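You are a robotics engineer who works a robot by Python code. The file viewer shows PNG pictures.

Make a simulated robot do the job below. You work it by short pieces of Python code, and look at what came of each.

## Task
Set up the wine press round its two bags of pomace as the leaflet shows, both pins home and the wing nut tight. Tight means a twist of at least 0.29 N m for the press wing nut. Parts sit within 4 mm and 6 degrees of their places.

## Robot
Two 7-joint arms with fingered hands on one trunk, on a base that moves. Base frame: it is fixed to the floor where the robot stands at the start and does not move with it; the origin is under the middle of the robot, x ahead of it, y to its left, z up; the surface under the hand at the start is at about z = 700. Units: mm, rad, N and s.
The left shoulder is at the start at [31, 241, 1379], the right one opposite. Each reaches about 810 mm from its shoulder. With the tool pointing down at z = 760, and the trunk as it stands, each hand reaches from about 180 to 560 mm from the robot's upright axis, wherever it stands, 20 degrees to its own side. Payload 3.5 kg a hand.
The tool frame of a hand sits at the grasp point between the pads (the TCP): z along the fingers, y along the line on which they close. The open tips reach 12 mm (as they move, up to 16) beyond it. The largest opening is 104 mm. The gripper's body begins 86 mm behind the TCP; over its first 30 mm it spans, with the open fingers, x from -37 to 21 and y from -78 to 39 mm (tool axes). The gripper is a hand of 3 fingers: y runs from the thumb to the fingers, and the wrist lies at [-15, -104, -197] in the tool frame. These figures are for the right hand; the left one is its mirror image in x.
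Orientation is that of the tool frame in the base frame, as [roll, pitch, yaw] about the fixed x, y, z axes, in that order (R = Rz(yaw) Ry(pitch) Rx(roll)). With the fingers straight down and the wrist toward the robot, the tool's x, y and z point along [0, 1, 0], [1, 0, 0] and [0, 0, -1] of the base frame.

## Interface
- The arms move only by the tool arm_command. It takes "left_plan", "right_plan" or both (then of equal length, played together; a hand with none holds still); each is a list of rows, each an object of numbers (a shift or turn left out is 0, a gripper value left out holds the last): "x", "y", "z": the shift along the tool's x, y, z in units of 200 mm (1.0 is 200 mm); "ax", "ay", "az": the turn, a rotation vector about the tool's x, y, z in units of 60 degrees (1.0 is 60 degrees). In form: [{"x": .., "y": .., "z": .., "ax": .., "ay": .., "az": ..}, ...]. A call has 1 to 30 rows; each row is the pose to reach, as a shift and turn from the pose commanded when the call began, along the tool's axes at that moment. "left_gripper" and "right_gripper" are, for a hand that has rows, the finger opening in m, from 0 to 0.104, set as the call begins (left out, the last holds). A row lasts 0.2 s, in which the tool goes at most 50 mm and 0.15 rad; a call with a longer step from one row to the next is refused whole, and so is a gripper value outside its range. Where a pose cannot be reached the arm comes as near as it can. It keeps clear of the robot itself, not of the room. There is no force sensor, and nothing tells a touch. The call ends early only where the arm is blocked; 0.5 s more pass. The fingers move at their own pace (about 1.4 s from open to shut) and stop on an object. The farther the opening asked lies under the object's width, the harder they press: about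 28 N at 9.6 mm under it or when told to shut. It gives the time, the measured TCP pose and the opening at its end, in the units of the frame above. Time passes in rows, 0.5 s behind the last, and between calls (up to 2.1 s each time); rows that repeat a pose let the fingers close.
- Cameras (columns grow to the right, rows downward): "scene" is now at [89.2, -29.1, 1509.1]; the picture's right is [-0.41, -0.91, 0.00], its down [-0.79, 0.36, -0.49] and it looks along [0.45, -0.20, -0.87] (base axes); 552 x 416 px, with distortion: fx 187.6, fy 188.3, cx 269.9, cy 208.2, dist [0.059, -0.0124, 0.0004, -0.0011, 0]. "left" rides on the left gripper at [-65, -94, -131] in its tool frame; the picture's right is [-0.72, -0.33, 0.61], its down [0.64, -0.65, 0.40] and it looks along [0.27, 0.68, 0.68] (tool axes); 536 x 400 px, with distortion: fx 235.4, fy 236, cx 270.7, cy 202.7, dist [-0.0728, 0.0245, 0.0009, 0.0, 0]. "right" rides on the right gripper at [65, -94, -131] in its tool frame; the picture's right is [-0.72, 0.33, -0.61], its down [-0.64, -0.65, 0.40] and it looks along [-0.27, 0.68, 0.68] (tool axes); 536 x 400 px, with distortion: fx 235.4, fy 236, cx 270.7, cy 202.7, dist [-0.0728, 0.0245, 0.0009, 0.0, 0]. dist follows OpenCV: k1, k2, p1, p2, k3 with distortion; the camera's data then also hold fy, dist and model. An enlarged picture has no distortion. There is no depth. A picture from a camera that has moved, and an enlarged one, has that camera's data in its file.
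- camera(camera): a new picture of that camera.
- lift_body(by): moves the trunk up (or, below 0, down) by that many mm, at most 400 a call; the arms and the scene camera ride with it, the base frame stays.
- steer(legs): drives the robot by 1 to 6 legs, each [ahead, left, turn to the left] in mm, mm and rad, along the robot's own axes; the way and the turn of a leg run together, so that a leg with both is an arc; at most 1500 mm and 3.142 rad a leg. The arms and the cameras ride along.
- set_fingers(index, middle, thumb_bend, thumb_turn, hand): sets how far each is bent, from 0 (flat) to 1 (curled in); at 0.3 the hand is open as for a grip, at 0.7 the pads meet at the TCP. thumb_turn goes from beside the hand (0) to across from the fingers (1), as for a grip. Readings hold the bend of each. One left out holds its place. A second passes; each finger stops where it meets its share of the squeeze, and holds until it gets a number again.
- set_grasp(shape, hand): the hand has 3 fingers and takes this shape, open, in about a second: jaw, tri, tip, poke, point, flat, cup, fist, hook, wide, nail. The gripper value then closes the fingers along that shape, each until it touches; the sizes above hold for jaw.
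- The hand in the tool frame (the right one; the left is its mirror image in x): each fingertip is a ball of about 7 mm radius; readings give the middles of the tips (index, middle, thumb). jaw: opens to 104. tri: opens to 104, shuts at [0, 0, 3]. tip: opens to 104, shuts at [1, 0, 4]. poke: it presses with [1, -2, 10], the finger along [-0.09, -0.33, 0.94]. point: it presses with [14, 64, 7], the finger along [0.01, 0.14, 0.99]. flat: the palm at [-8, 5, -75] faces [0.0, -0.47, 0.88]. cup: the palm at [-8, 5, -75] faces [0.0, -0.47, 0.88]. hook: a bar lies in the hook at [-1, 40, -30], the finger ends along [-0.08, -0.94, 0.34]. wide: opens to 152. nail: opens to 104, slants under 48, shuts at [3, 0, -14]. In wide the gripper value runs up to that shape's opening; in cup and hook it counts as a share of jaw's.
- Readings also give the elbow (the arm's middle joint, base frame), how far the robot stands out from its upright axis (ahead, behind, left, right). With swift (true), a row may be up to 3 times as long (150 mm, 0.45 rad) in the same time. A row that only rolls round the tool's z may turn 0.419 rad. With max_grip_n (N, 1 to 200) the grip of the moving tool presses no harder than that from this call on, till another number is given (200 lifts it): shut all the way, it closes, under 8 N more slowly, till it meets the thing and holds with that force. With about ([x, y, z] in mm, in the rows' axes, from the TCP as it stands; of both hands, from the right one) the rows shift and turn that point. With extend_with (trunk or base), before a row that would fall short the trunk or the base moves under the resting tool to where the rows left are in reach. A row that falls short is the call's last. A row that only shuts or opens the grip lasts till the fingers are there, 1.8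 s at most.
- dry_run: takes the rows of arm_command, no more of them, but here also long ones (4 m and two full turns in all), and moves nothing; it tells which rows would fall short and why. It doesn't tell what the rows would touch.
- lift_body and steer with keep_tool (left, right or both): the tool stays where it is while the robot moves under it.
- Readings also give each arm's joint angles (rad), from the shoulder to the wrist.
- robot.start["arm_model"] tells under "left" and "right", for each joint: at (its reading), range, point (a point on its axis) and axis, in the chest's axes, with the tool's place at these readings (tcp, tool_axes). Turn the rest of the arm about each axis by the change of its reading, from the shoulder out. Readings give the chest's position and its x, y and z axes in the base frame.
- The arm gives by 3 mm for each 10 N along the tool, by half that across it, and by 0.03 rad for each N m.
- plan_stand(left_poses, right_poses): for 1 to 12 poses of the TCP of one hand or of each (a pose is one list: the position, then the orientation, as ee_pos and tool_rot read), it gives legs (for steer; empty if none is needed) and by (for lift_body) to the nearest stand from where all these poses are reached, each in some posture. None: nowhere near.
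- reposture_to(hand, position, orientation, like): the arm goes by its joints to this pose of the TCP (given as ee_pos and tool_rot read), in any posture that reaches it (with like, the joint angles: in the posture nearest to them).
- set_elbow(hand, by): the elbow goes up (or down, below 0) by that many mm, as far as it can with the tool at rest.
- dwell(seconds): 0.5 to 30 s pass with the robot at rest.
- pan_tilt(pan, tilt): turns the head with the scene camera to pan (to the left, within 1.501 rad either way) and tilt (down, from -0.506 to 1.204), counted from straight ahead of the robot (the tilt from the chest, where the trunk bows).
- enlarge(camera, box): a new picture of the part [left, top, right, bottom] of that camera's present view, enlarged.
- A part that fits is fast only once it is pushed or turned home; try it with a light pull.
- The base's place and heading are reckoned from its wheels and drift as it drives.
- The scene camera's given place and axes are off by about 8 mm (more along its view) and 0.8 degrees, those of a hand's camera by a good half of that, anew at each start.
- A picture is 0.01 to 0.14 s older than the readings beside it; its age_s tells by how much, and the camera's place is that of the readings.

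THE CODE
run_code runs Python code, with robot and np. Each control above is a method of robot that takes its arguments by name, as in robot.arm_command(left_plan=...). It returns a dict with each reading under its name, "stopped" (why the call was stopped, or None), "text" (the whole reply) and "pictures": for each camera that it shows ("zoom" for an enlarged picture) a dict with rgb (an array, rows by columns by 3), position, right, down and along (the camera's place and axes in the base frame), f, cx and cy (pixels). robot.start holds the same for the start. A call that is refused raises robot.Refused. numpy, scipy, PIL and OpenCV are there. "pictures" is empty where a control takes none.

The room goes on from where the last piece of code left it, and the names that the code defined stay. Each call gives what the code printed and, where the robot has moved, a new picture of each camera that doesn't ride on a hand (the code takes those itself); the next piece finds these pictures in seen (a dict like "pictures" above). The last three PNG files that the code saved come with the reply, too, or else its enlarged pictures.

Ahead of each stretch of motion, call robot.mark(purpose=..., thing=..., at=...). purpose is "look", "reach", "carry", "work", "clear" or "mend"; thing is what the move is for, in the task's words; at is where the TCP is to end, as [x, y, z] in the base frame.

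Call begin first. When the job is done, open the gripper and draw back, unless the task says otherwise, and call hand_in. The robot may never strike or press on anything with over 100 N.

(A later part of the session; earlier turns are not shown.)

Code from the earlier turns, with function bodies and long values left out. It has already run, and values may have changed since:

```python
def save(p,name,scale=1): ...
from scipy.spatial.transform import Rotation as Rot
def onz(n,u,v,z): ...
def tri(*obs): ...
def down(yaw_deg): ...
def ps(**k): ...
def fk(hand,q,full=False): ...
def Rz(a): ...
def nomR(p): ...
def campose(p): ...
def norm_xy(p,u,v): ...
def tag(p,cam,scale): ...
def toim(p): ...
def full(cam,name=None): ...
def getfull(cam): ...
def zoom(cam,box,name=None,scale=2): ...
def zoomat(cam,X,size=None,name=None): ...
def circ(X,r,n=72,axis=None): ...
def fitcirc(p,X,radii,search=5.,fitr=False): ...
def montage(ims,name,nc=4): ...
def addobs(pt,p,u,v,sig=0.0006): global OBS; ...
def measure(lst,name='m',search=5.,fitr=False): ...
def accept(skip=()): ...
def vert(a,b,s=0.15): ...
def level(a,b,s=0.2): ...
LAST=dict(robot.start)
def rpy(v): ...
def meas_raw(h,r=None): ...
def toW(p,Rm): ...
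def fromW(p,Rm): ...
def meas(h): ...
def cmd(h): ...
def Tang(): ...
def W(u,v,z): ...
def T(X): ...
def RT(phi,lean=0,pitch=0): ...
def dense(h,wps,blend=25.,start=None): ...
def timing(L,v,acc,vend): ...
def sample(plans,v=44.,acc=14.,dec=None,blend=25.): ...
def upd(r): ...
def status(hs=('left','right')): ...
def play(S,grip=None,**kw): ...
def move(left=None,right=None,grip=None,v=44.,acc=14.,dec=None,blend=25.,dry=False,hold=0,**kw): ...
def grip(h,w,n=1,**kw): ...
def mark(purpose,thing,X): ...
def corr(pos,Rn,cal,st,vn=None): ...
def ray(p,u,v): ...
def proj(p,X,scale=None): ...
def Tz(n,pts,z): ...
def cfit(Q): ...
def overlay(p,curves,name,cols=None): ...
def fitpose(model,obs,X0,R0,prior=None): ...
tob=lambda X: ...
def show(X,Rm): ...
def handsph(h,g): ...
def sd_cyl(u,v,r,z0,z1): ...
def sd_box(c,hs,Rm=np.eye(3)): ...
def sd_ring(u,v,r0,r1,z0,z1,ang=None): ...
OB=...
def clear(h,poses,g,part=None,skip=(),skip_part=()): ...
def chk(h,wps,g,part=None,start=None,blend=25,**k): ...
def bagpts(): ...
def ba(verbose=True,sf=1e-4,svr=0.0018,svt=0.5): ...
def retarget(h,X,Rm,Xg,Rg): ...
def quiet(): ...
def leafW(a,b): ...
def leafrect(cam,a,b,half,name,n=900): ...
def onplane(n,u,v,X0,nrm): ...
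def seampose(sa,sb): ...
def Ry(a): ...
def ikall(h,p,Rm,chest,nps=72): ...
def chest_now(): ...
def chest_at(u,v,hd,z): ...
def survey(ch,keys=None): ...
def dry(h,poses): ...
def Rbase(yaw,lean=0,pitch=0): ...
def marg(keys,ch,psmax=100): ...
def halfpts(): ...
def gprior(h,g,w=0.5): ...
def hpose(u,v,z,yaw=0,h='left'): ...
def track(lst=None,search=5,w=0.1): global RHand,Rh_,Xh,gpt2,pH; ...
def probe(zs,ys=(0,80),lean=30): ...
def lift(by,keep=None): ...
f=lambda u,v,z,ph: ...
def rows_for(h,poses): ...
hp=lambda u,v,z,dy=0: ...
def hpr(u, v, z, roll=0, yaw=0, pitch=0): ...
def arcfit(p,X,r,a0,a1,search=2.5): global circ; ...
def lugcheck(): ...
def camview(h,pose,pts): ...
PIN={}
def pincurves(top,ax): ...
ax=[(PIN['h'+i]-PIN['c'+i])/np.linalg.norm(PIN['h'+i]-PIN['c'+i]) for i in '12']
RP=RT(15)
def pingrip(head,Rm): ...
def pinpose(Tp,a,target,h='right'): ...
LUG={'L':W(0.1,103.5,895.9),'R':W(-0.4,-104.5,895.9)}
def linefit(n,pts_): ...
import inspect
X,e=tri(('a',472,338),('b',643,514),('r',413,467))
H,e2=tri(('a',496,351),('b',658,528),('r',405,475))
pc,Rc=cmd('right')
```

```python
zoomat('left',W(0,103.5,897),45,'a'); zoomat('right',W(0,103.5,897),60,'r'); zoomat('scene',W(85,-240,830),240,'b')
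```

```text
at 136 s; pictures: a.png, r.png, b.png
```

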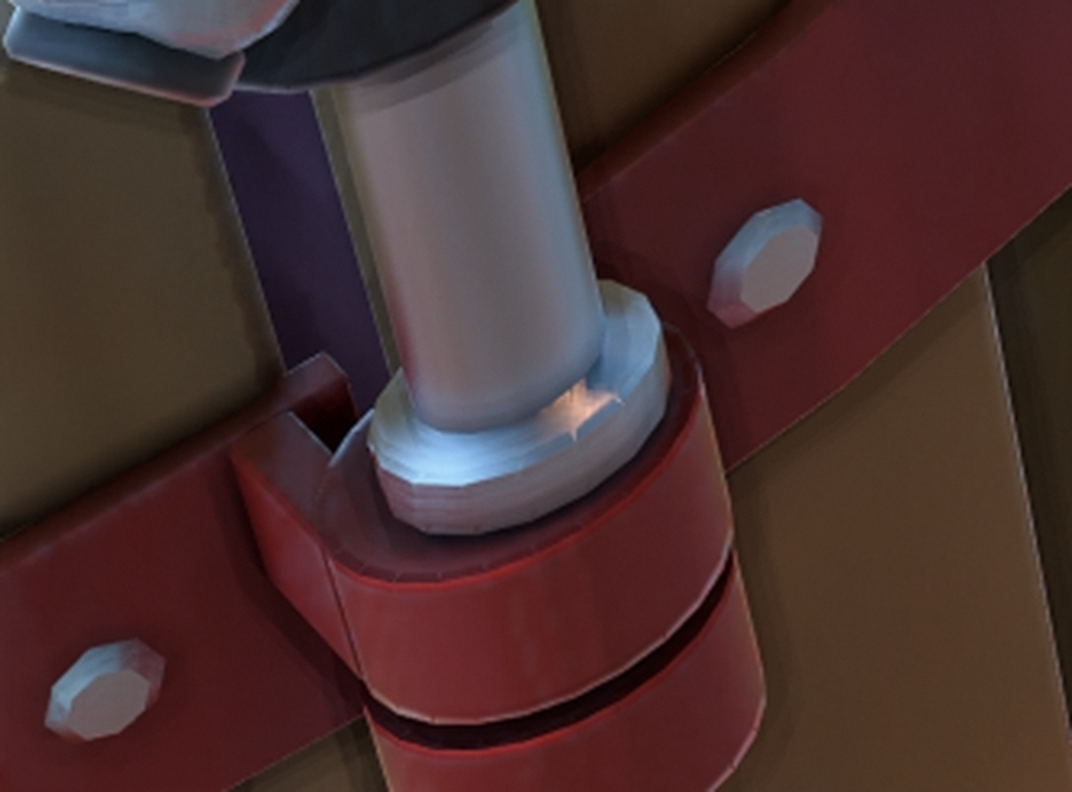

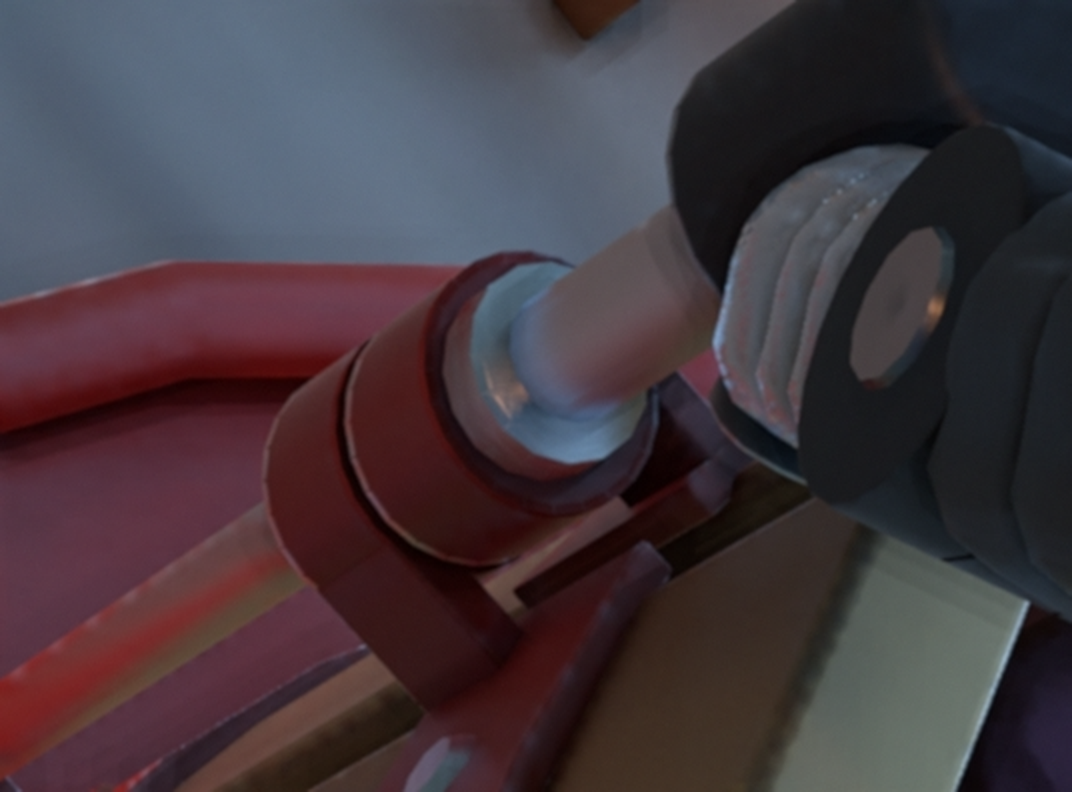

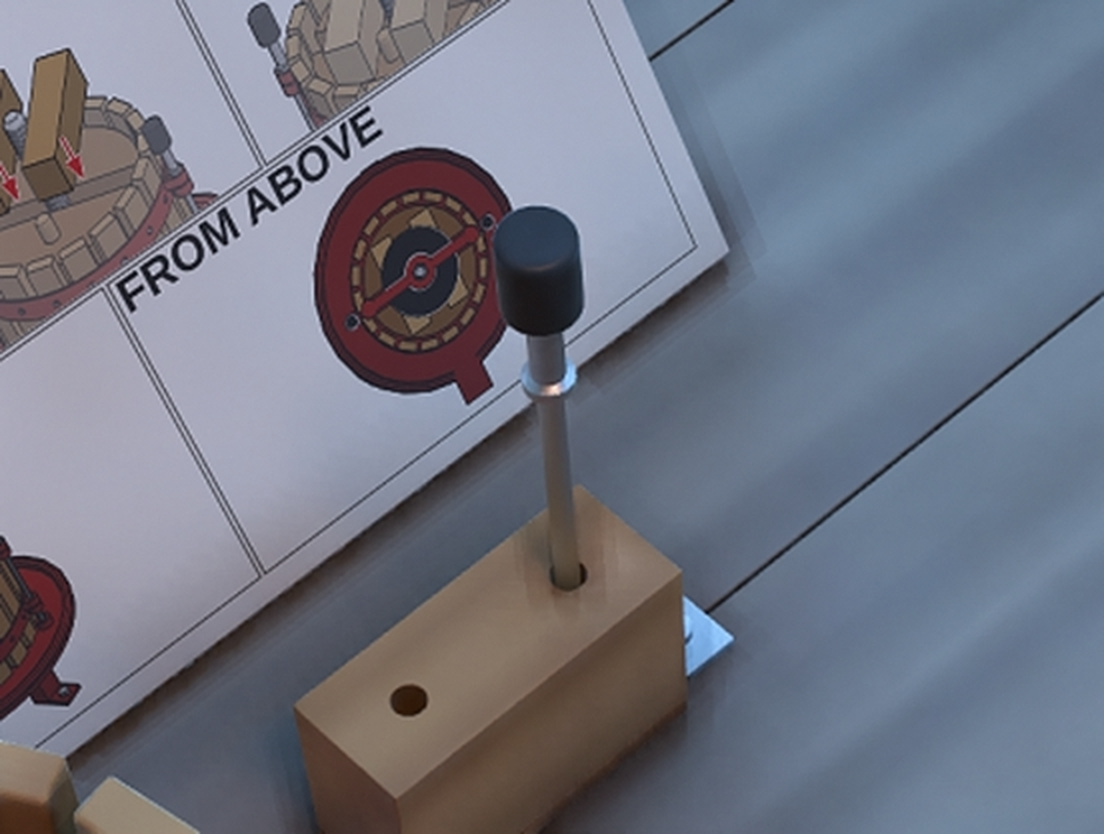

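```python
pc,Rc=cmd('right')
mark('work','left pin',pc+[0,0,-3])
play({'right':[(pc+[0,0,-3],Rc)]})
zoomat('left',W(0,103.5,897),45,'a')
print(Rot.from_matrix(RT(0).T@RP).as_rotvec(degrees=True).round(1), ax)
OB['pinL']=sd_cyl(0,103.5,9,896,946)
g2=pingrip(PIN['h2'],RP); print(T(g2))
wps=[(W(-5,102,985),Rc),(W(25,70,1035),Rc),(W(70,-90,1030),RP),(g2+[0,0,70],RP),(g2+[0,0,30],RP)]
chk('right',wps,40)
move(right=wps,dry=True)
```

```text
EXTRA {"right joints allow a turn about the tool's z of": [0.698, -2.618]}
t 136.6 rows 1
right T [ -4.7 102.6 939.2] err [1.  0.5 3.4] [ 0.2  -0.26 -0.17] grip 7.1 q [ 0.66  0.17 -1.36  1.8   0.08 -1.19  0.9 ] elbow T [-270. -189. 1095.]
[  0.   0. -15.] [array([0.03, 0.01, 1.  ]), array([-0.02,  0.04,  1.  ])]
[  84.36 -239.37  882.3 ]
clear (mm, step of 124, sphere): {('hand', 'rear'): (8.7, 0, 10), ('hand', 'front'): (2.2, 0, 0), ('hand', 'pinL'): (5.2, 0, 6), ('hand', 'spindle'): (26.8, 44, 0), ('hand', 'pin2'): (18.5, 123, 0)}
14 rows: every row is in reach
right fingertips at the last pose, as now bent (base frame): [[424.0, -508.0, 908.0], [410.0, -525.0, 911.0], [399.0, -512.0, 911.0]]
at 137 s; pictures: scene, a.png
```

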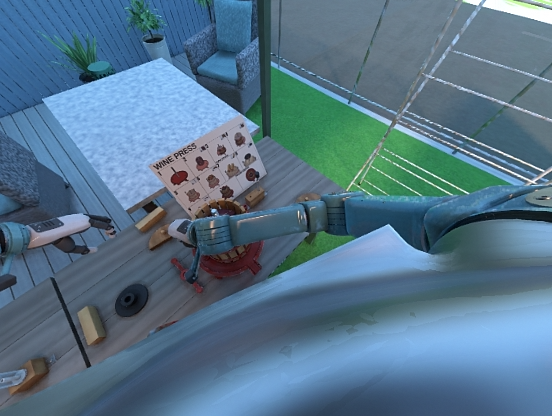

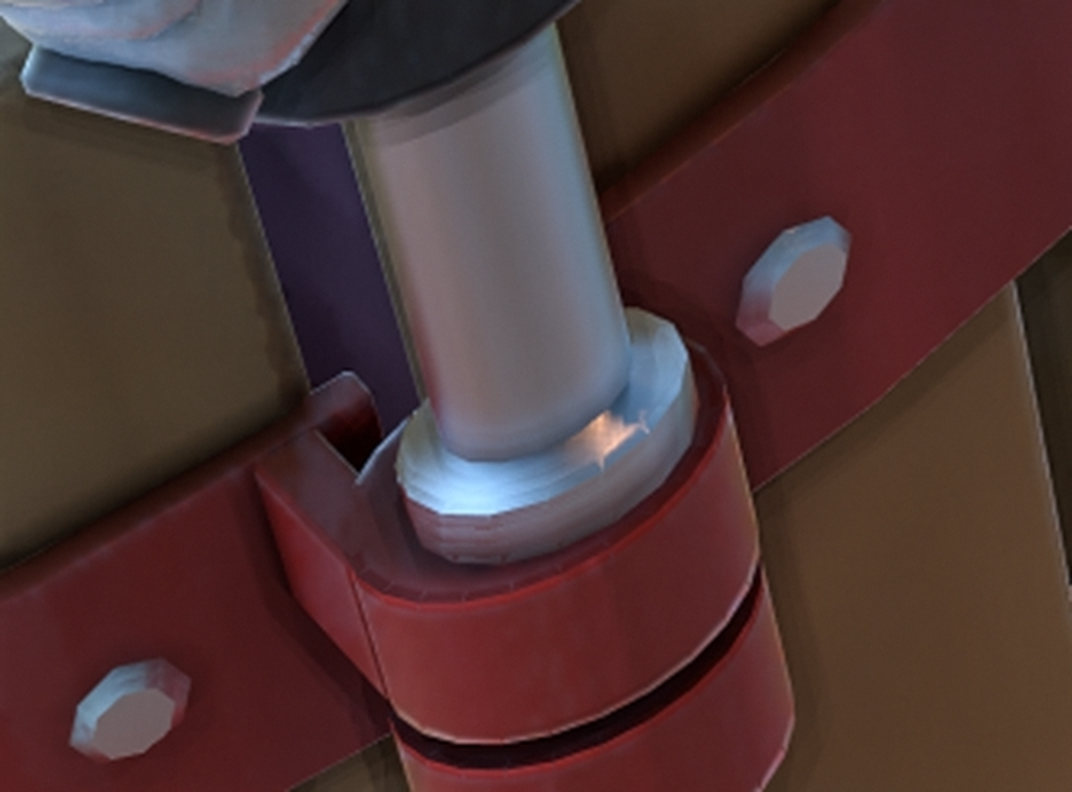

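```python
pc,Rc=cmd('right')
mark('clear','left pin',W(-5,102,985))
play({'right':[(pc+[0,0,3],Rc)]*2},{'right':38})
mark('reach','right pin',g2)
move(right=wps)
zoomat('right',PIN['h2']+[0,0,-20],140,'r'); zoomat('scene',PIN['h2'],160,'b'); zoomat('left',W(0,103.5,850),260,'a')
```

```text
EXTRA {"right joints allow a turn about the tool's z of": [0.698, -2.618]}
t 137.5 rows 2
right T [ -4.9 102.4 940.2] err [0.8 0.3 1.4] [ 0.3   0.01 -0.22] grip 20.0 q [ 0.66  0.17 -1.36  1.8   0.09 -1.2   0.89] elbow T [-270. -189. 1095.]
EXTRA {"right joints allow a turn about the tool's z of": [2.094, -0.698]}
t 141.0 rows 14
right T [  83.8 -241.8  911.7] err [-0.6 -2.4 -0.6] [-0.1  -0.06 -0.03] grip 38.6 q [ 0.85  0.55 -1.02  1.23  1.02 -0.8  -0.12] elbow T [-284. -307. 1161.]
at 141 s; pictures: scene, r.png, b.png, a.png
```

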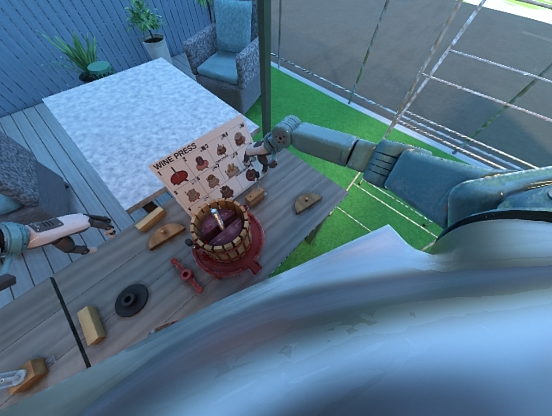

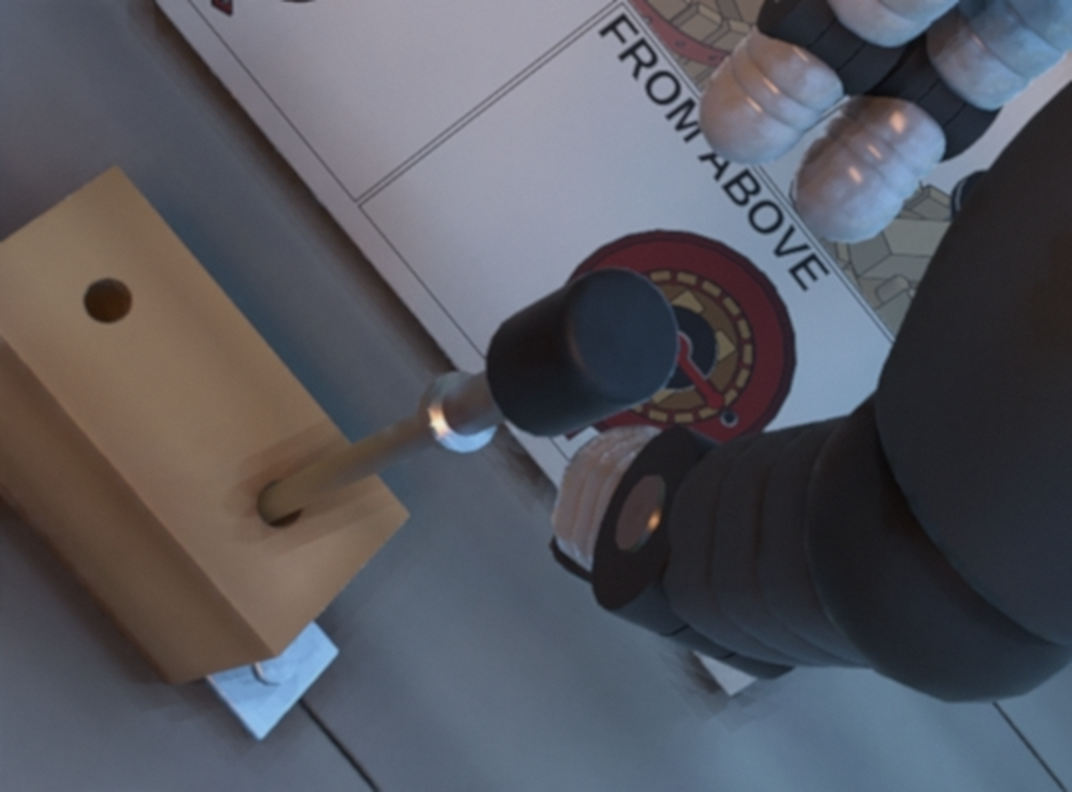

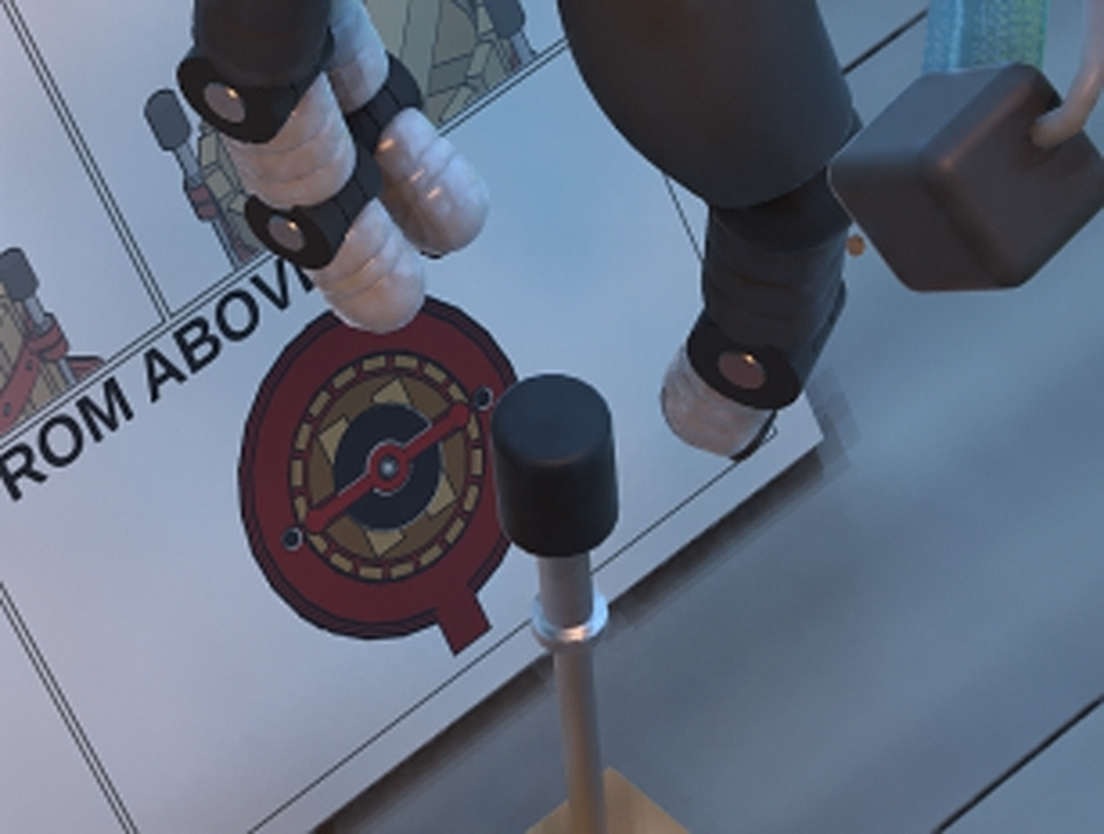

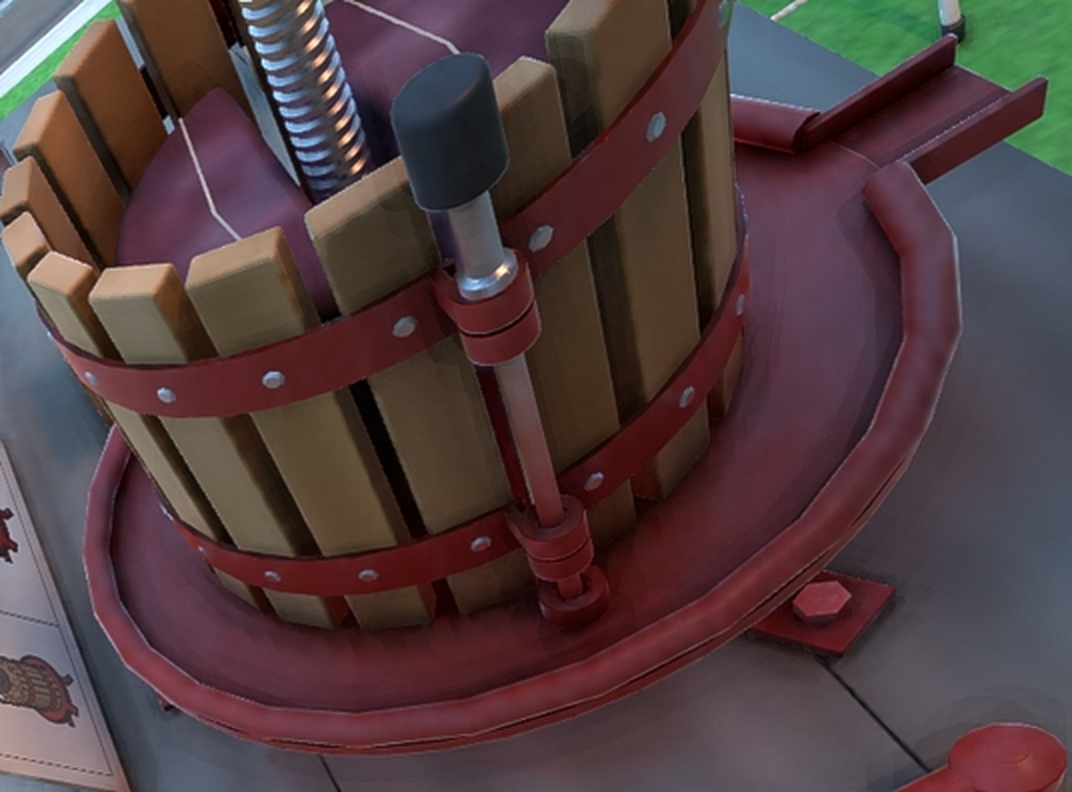

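```python
X,e=tri(('r',622,335),('b',552,418)); print('head',T(X).round(1),e, T(PIN['h2']).round(1))
X,e=tri(('r',462,411),('b',569,618)); print('collar',T(X).round(1),e, T(PIN['c2']).round(1))
print('tips',LAST.get('right_fingertips'), [k for k in LAST])
zoomat('scene',LUG['R'],110,'a'); zoomat('scene',W(-90,-365,720),260,'b2s'); full('right','r')
```

```text
head [  81.8 -237.6  894.2] [0.4, 0.4] [  85.2 -240.7  888.3]
collar [  86.2 -240.1  842.8] [1.1, 1.1] [  86.7 -242.   840.6]
tips [[5.8, 26.6, 4.0], [-10.9, 26.2, 4.3], [0.5, -27.2, 3.1]] ['stopped', 'text', 'time', 'left_ee_pos', 'left_tool_rot', 'left_grip_width', 'left_shape', 'left_bend', 'left_fingertips', 'left_joint angles', 'left_elbow', 'right_ee_pos', 'right_tool_rot', 'right_grip_width', 'right_shape', 'right_bend', 'right_fingertips', 'right_joint angles', 'right_elbow', 'trunk travel left (down, up)', 'robot x, y, heading', 'stands out', 'chest position', 'chest axes', 'head pan, tilt', 'pictures', 'arm_model', "left joints allow a turn about the tool's z of", "right joints allow a turn about the tool's z of"]
at 141 s; pictures: a.png, b2s.png, r.png
```

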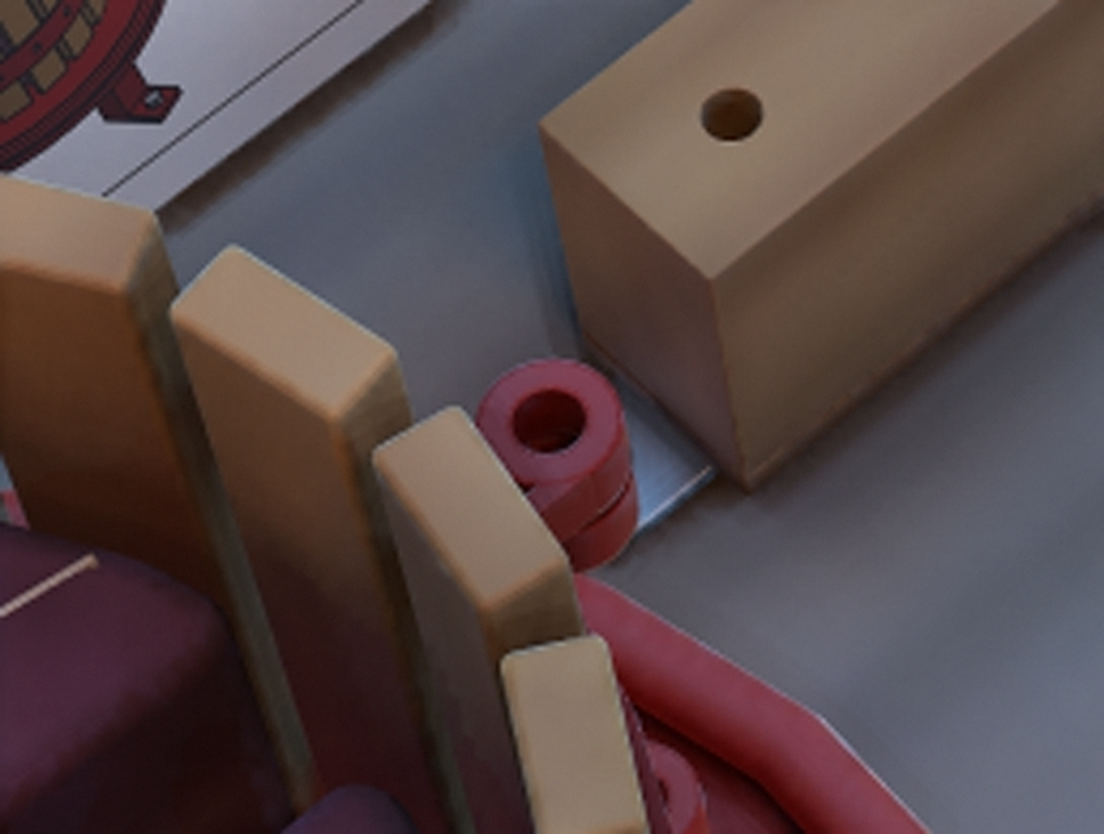

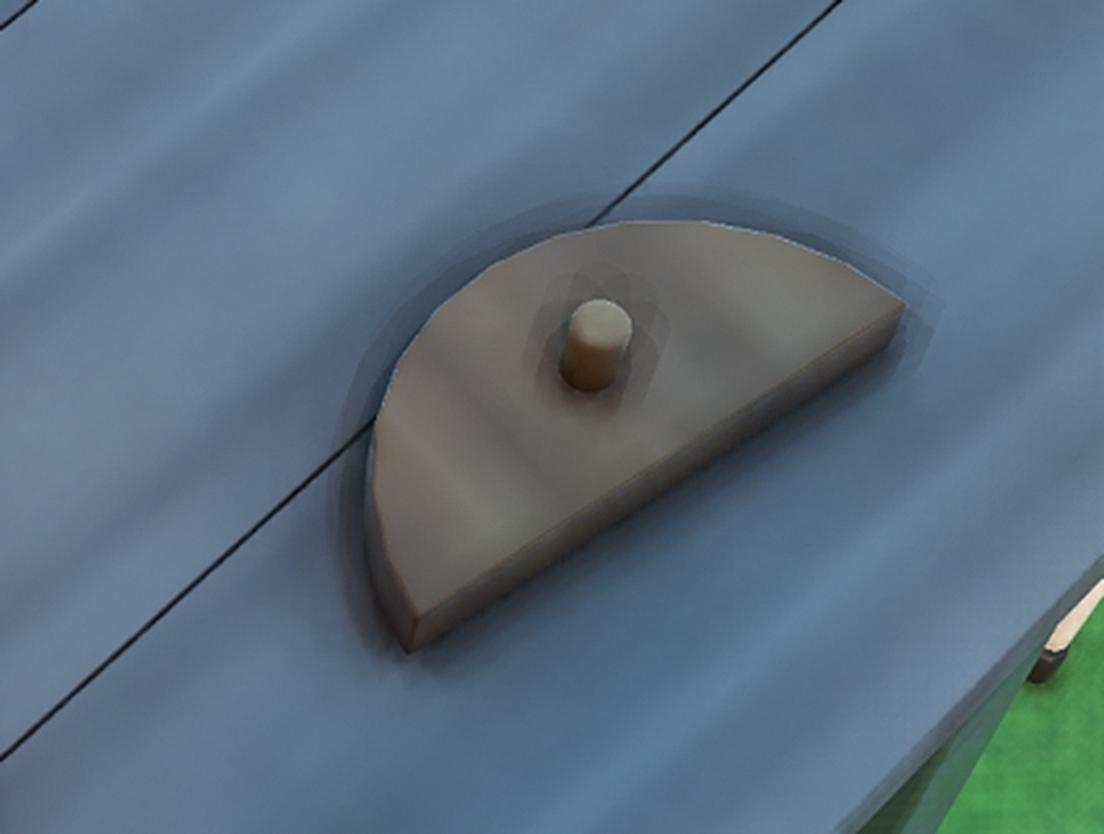

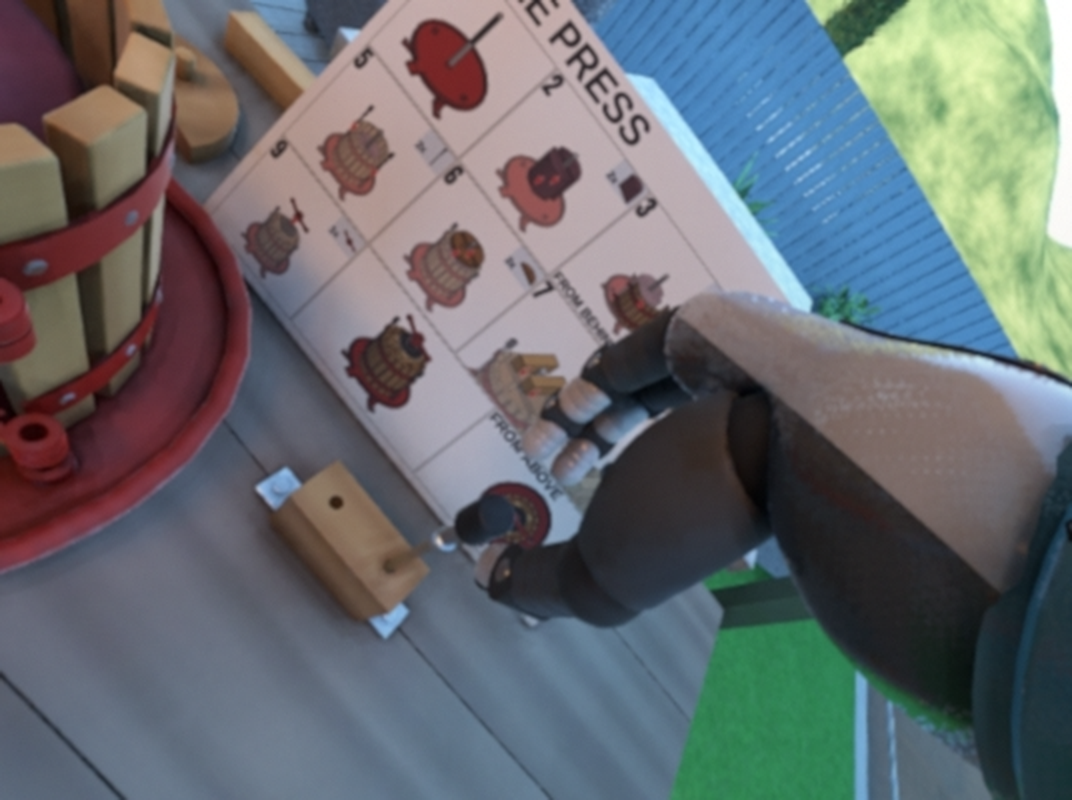

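```python
print('head',Tz('b',[(552,418)],888.3),'lugR',Tz('a',[(549,421)],895.9))
print('b2 bottom',Tz('b2s',[(409,651),(893,339)],702.3),'top',Tz('b2s',[(416,616),(905,304)],719.6),'knob',Tz('b2s',[(601,321)],739.9))
gg=g2+(W(0,1.2,0)-W(0,0,0))+[0,0,-2]
mark('reach','right pin',gg)
move(right=[(gg,RP)],v=16,acc=6)
grip('right',0,max_grip_n=14)
zoomat('right',PIN['h2']+[0,0,-20],140,'r'); zoomat('scene',PIN['h2']+[0,0,-20],160,'b')
print(LAST['right_fingertips'])
```

```text
head [[  85.26 -240.57]] lugR [[  -0.55 -104.01]]
b2 bottom [[-102.32 -302.9 ]
 [-128.16 -450.62]] top [[-102.   -302.39]
 [-128.   -448.81]] knob [[ -86.28 -381.05]]
EXTRA {"right joints allow a turn about the tool's z of": [1.92, -0.698]}
t 142.2 rows 5
right T [  84.1 -238.   881.3] err [-0.2  0.1  1. ] [-0.1  -0.06 -0.03] grip 38.6 q [ 0.83  0.5  -1.03  1.12  1.03 -0.72 -0.18] elbow T [-282. -295. 1149.]
EXTRA {"right joints allow a turn about the tool's z of": [1.92, -0.698]}
t 144.0 rows 1
right T [  84.1 -238.   881.2] err [-0.2  0.1  0.9] [-0.18 -0.2  -0.03] grip 11.5 q [ 0.83  0.5  -1.03  1.12  1.03 -0.72 -0.18] elbow T [-282. -295. 1149.]
[[6.0, 9.0, 2.8], [-11.3, 11.4, 4.1], [0.2, -14.1, 3.1]]
at 144 s; pictures: scene, r.png, b.png
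```

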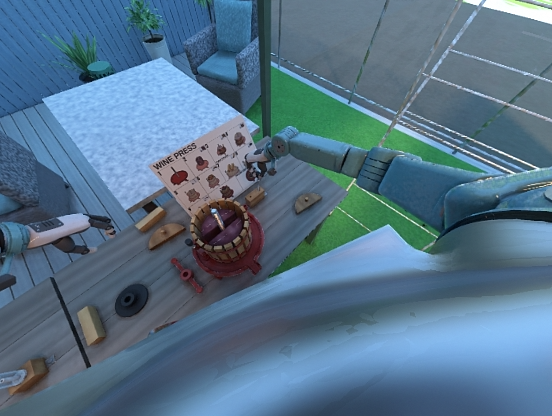

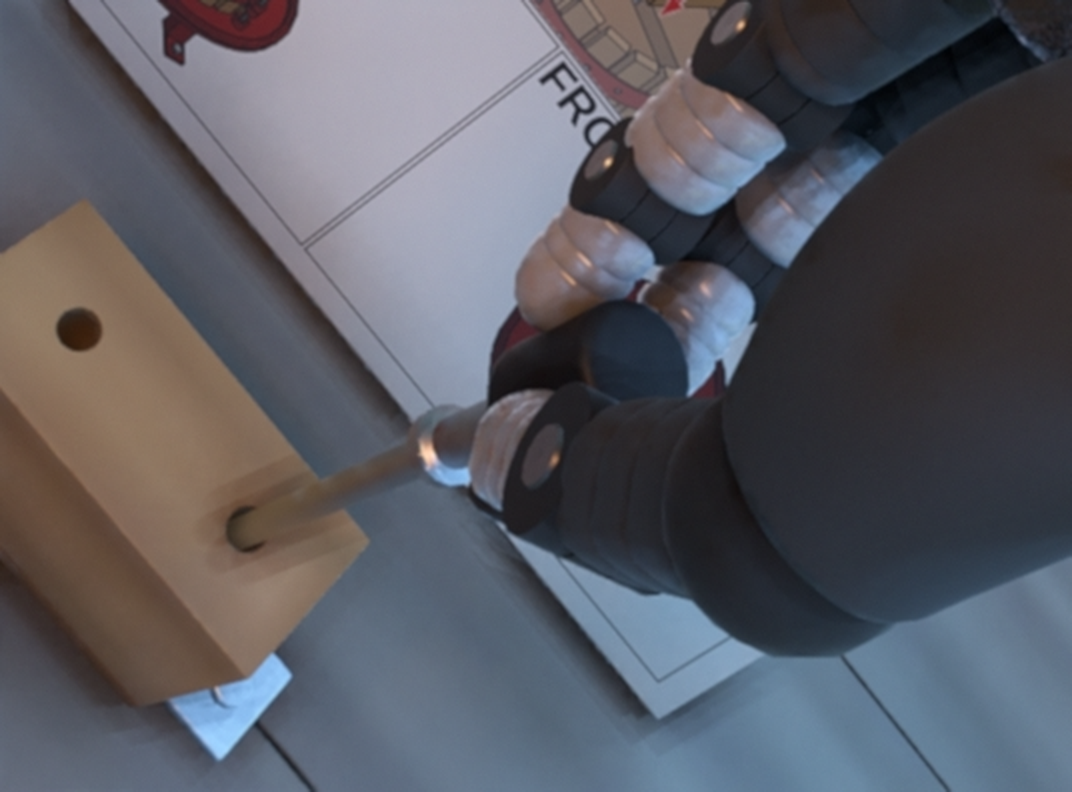

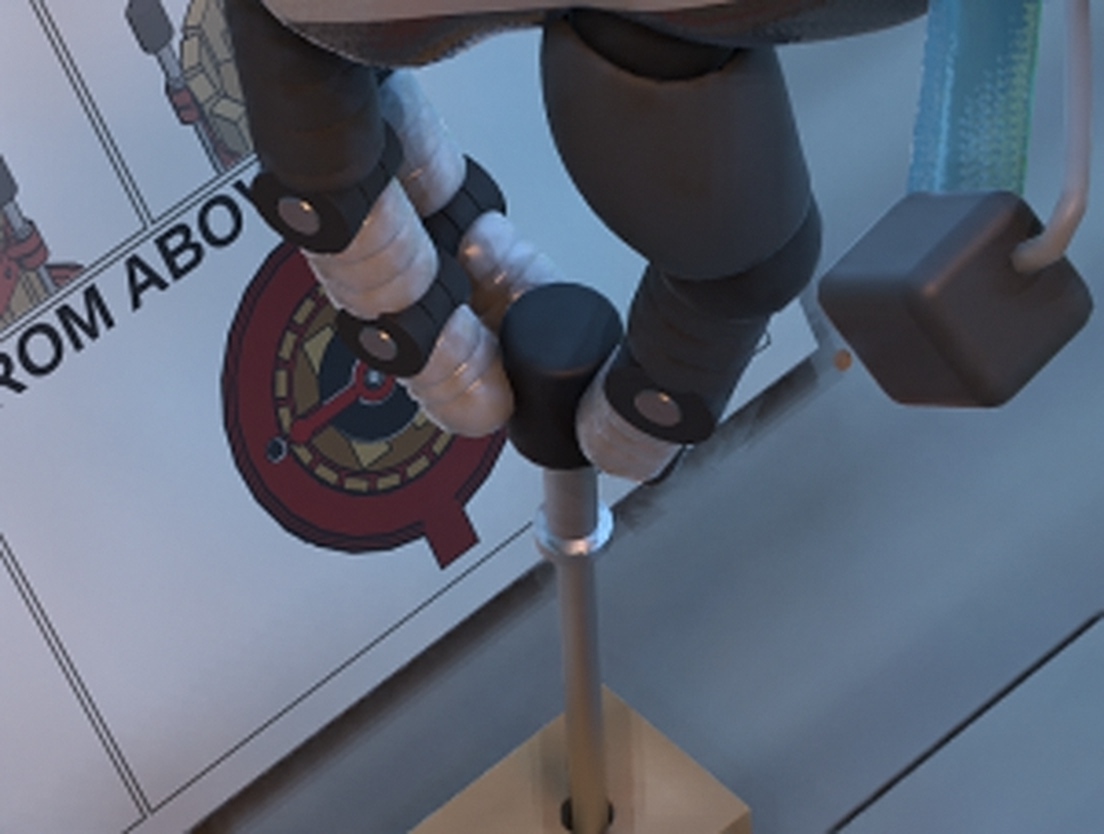

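```python
pc,Rc=cmd('right')
wps=[(pc+(W(-2,2,0)-W(0,0,0))+[0,0,90],Rc),(W(55,-185,1070),Rc),(W(0,-108,1106),Rc)]
part=np.array([[0,0,z] for z in np.linspace(20,177,12)])
OB.pop('pin2',None)
chk('right',wps,12,part)
mark('carry','right pin',W(0,-104,940))
move(right=wps,v=36,acc=9)
zoomat('left',W(0,-106,1000),300,'a'); zoomat('scene',W(0,-106,990),200,'b'); zoomat('right',W(0,-106,1020),170,'r')
```

```text
clear (mm, step of 78, sphere): {('part', 'holder'): (-12.4, 0, 8), ('part', 'table'): (1.8, 0, 11), ('part', 'rear'): (17.5, 77, 11), ('part', 'front'): (17.5, 77, 11)}
EXTRA {"right joints allow a turn about the tool's z of": [2.269, -3.491]}
t 146.9 rows 13
right T [  -1.6 -109.9 1105.9] err [-1.6 -1.9 -0.1] [-0.18 -0.2  -0.03] grip 10.7 q [ 1.01  0.65 -0.98  2.11  0.87 -1.42  0.58] elbow T [-285. -337. 1207.]
at 147 s; pictures: scene, b.png, r.png
```

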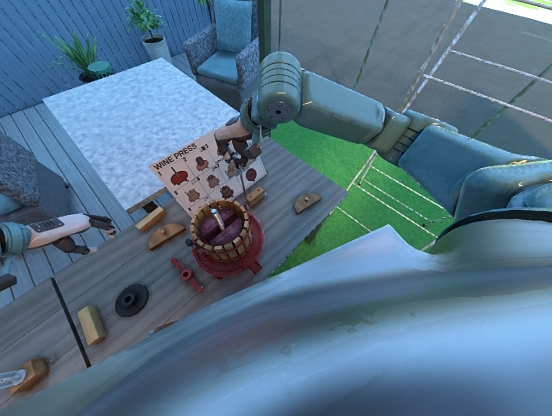

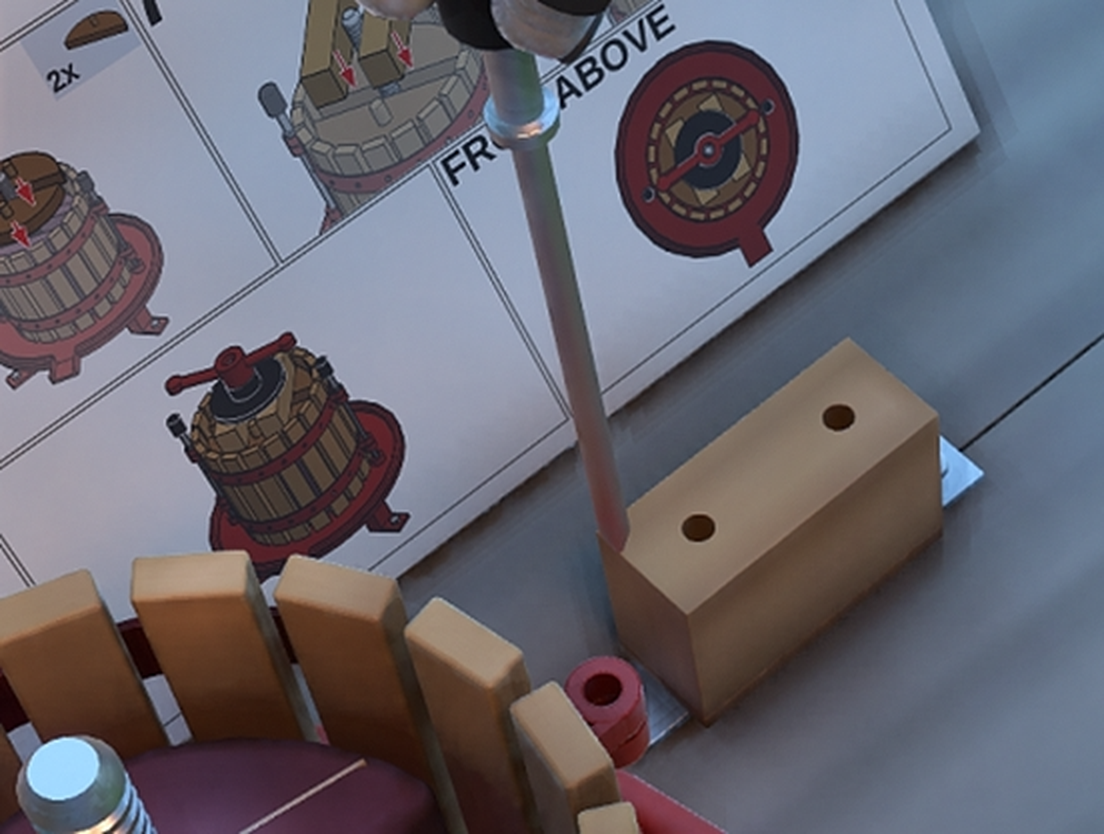

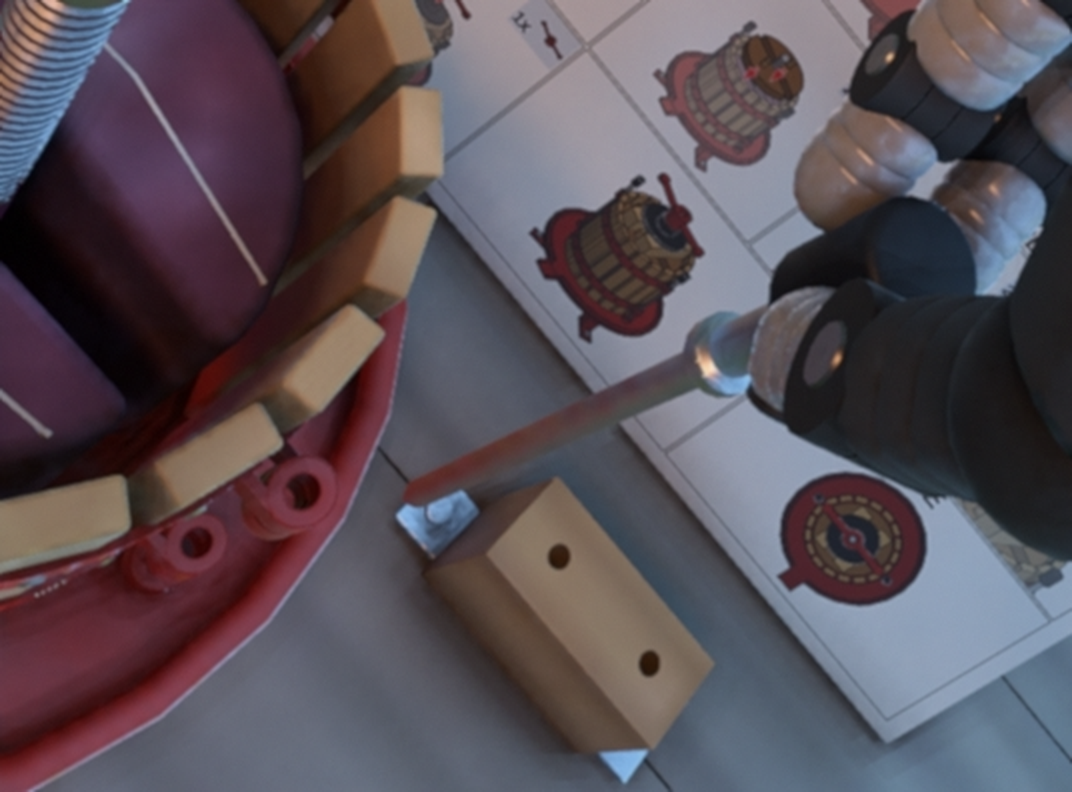

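```python
zoomat('scene',W(0,-112,918),90,'b1'); zoomat('right',W(0,-112,915),80,'r1'); full('left','a')
```

```text
at 147 s; pictures: b1.png, r1.png, a.png
```

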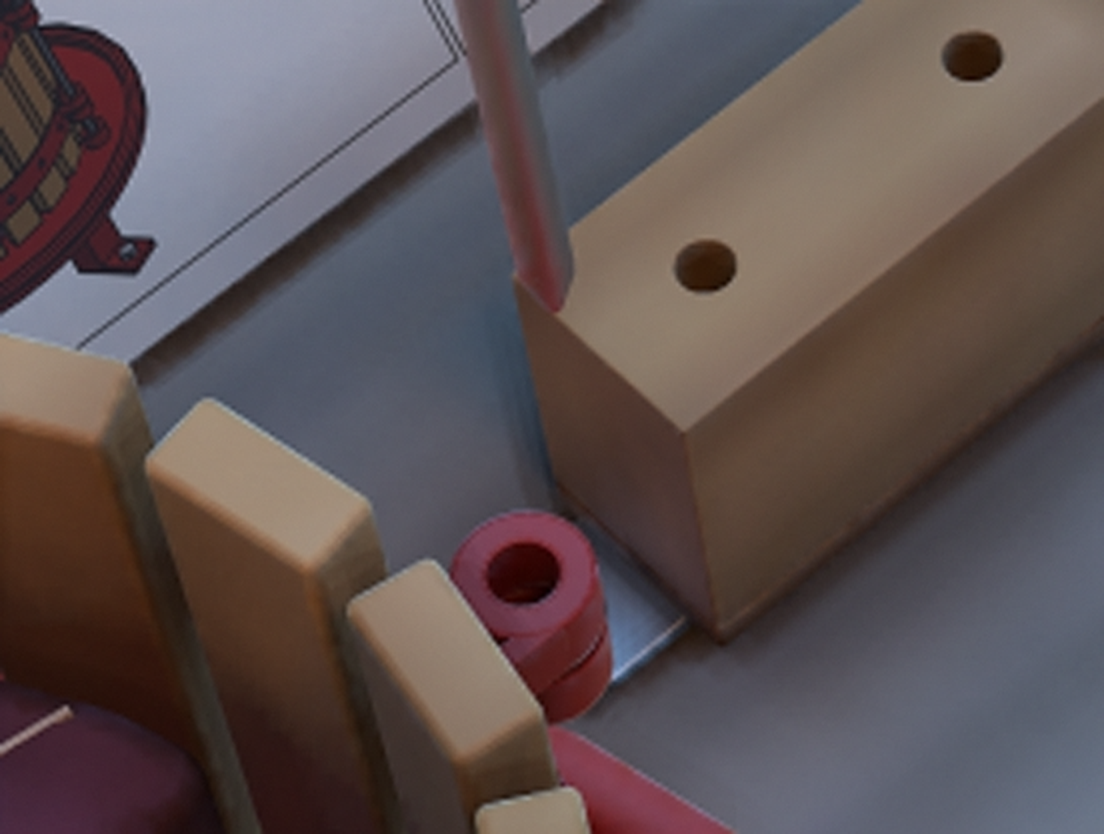

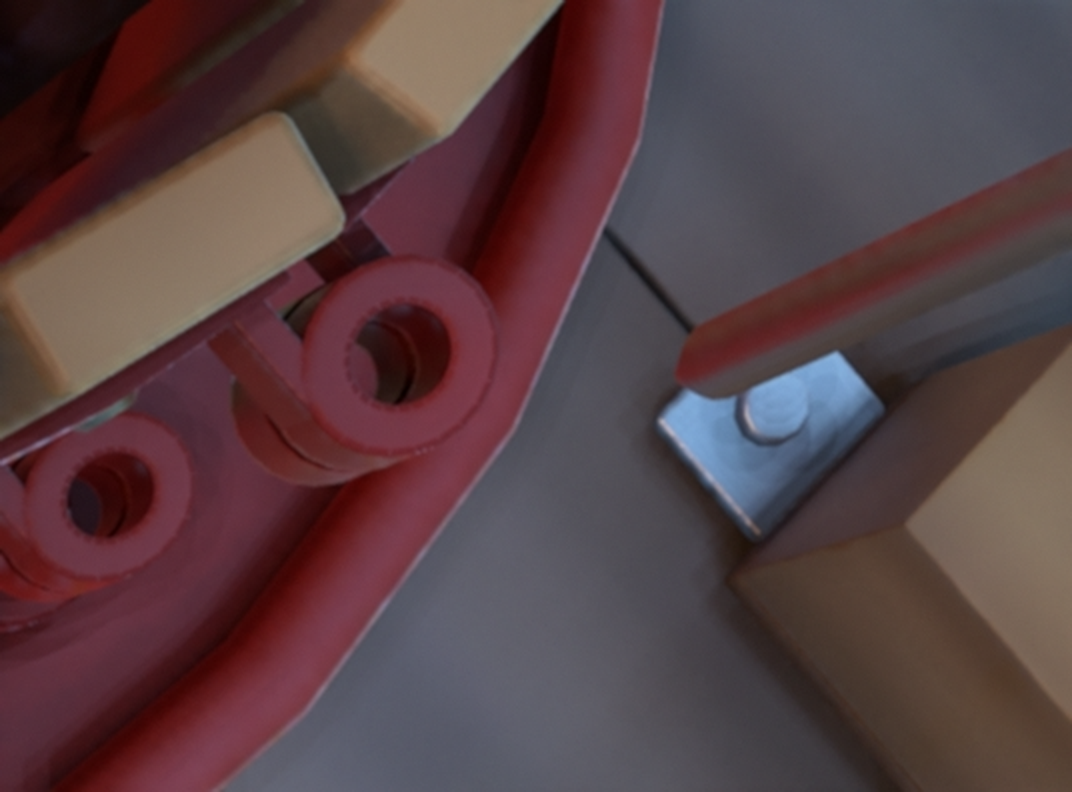

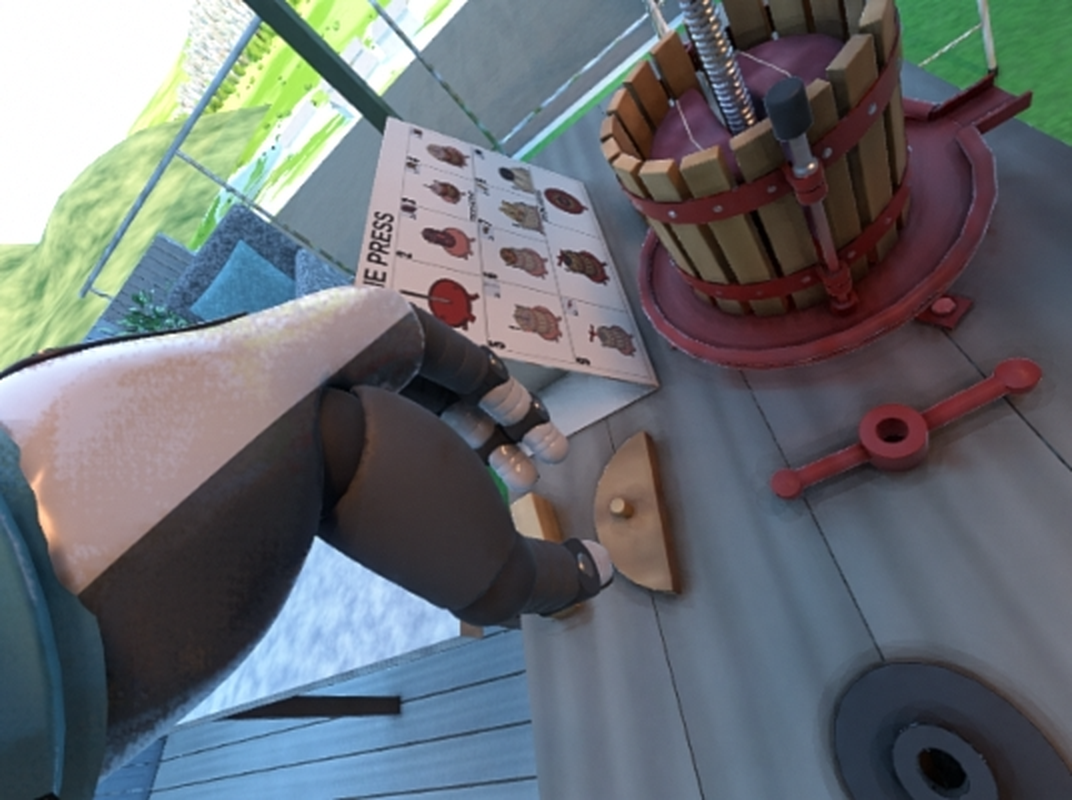

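```python
zoom('left',[295,0,385,67],'a1')
print('lug r',Tz('r1',[(399,354)],895.9),'lower',Tz('r1',[(109,495)],806),'lug s',Tz('b1',[(523,573)],895.9))
X,e=tri(('r1',686,376),('b1',557,306)); print('tip',T(X).round(1),e)
for z in (926,930): print(z,Tz('r1',[(686,376)],z),Tz('b1',[(557,306)],z))
X,e=tri(('r',722,354),('b',522,118)); print('collar',T(X).round(1),e)
for z in (1063,1066): print(z,Tz('r',[(722,354)],z),Tz('b',[(522,118)],z))
```

```text
lug r [[  -0.23 -103.97]] lower [[  -0.28 -103.98]] lug s [[  -0.52 -104.01]]
tip [   3.  -116.8  931. ] [0.2, 0.2]
926 [[   4.96 -117.5 ]] [[   5.76 -118.7 ]]
930 [[   3.52 -116.89]] [[   3.5  -117.32]]
collar [   0.5 -113.3 1065.4] [0.1, 0.1]
1063 [[   2.19 -113.85]] [[   2.22 -114.44]]
1066 [[   0.32 -113.1 ]] [[  -0.02 -113.08]]
at 147 s; pictures: a1.png
```

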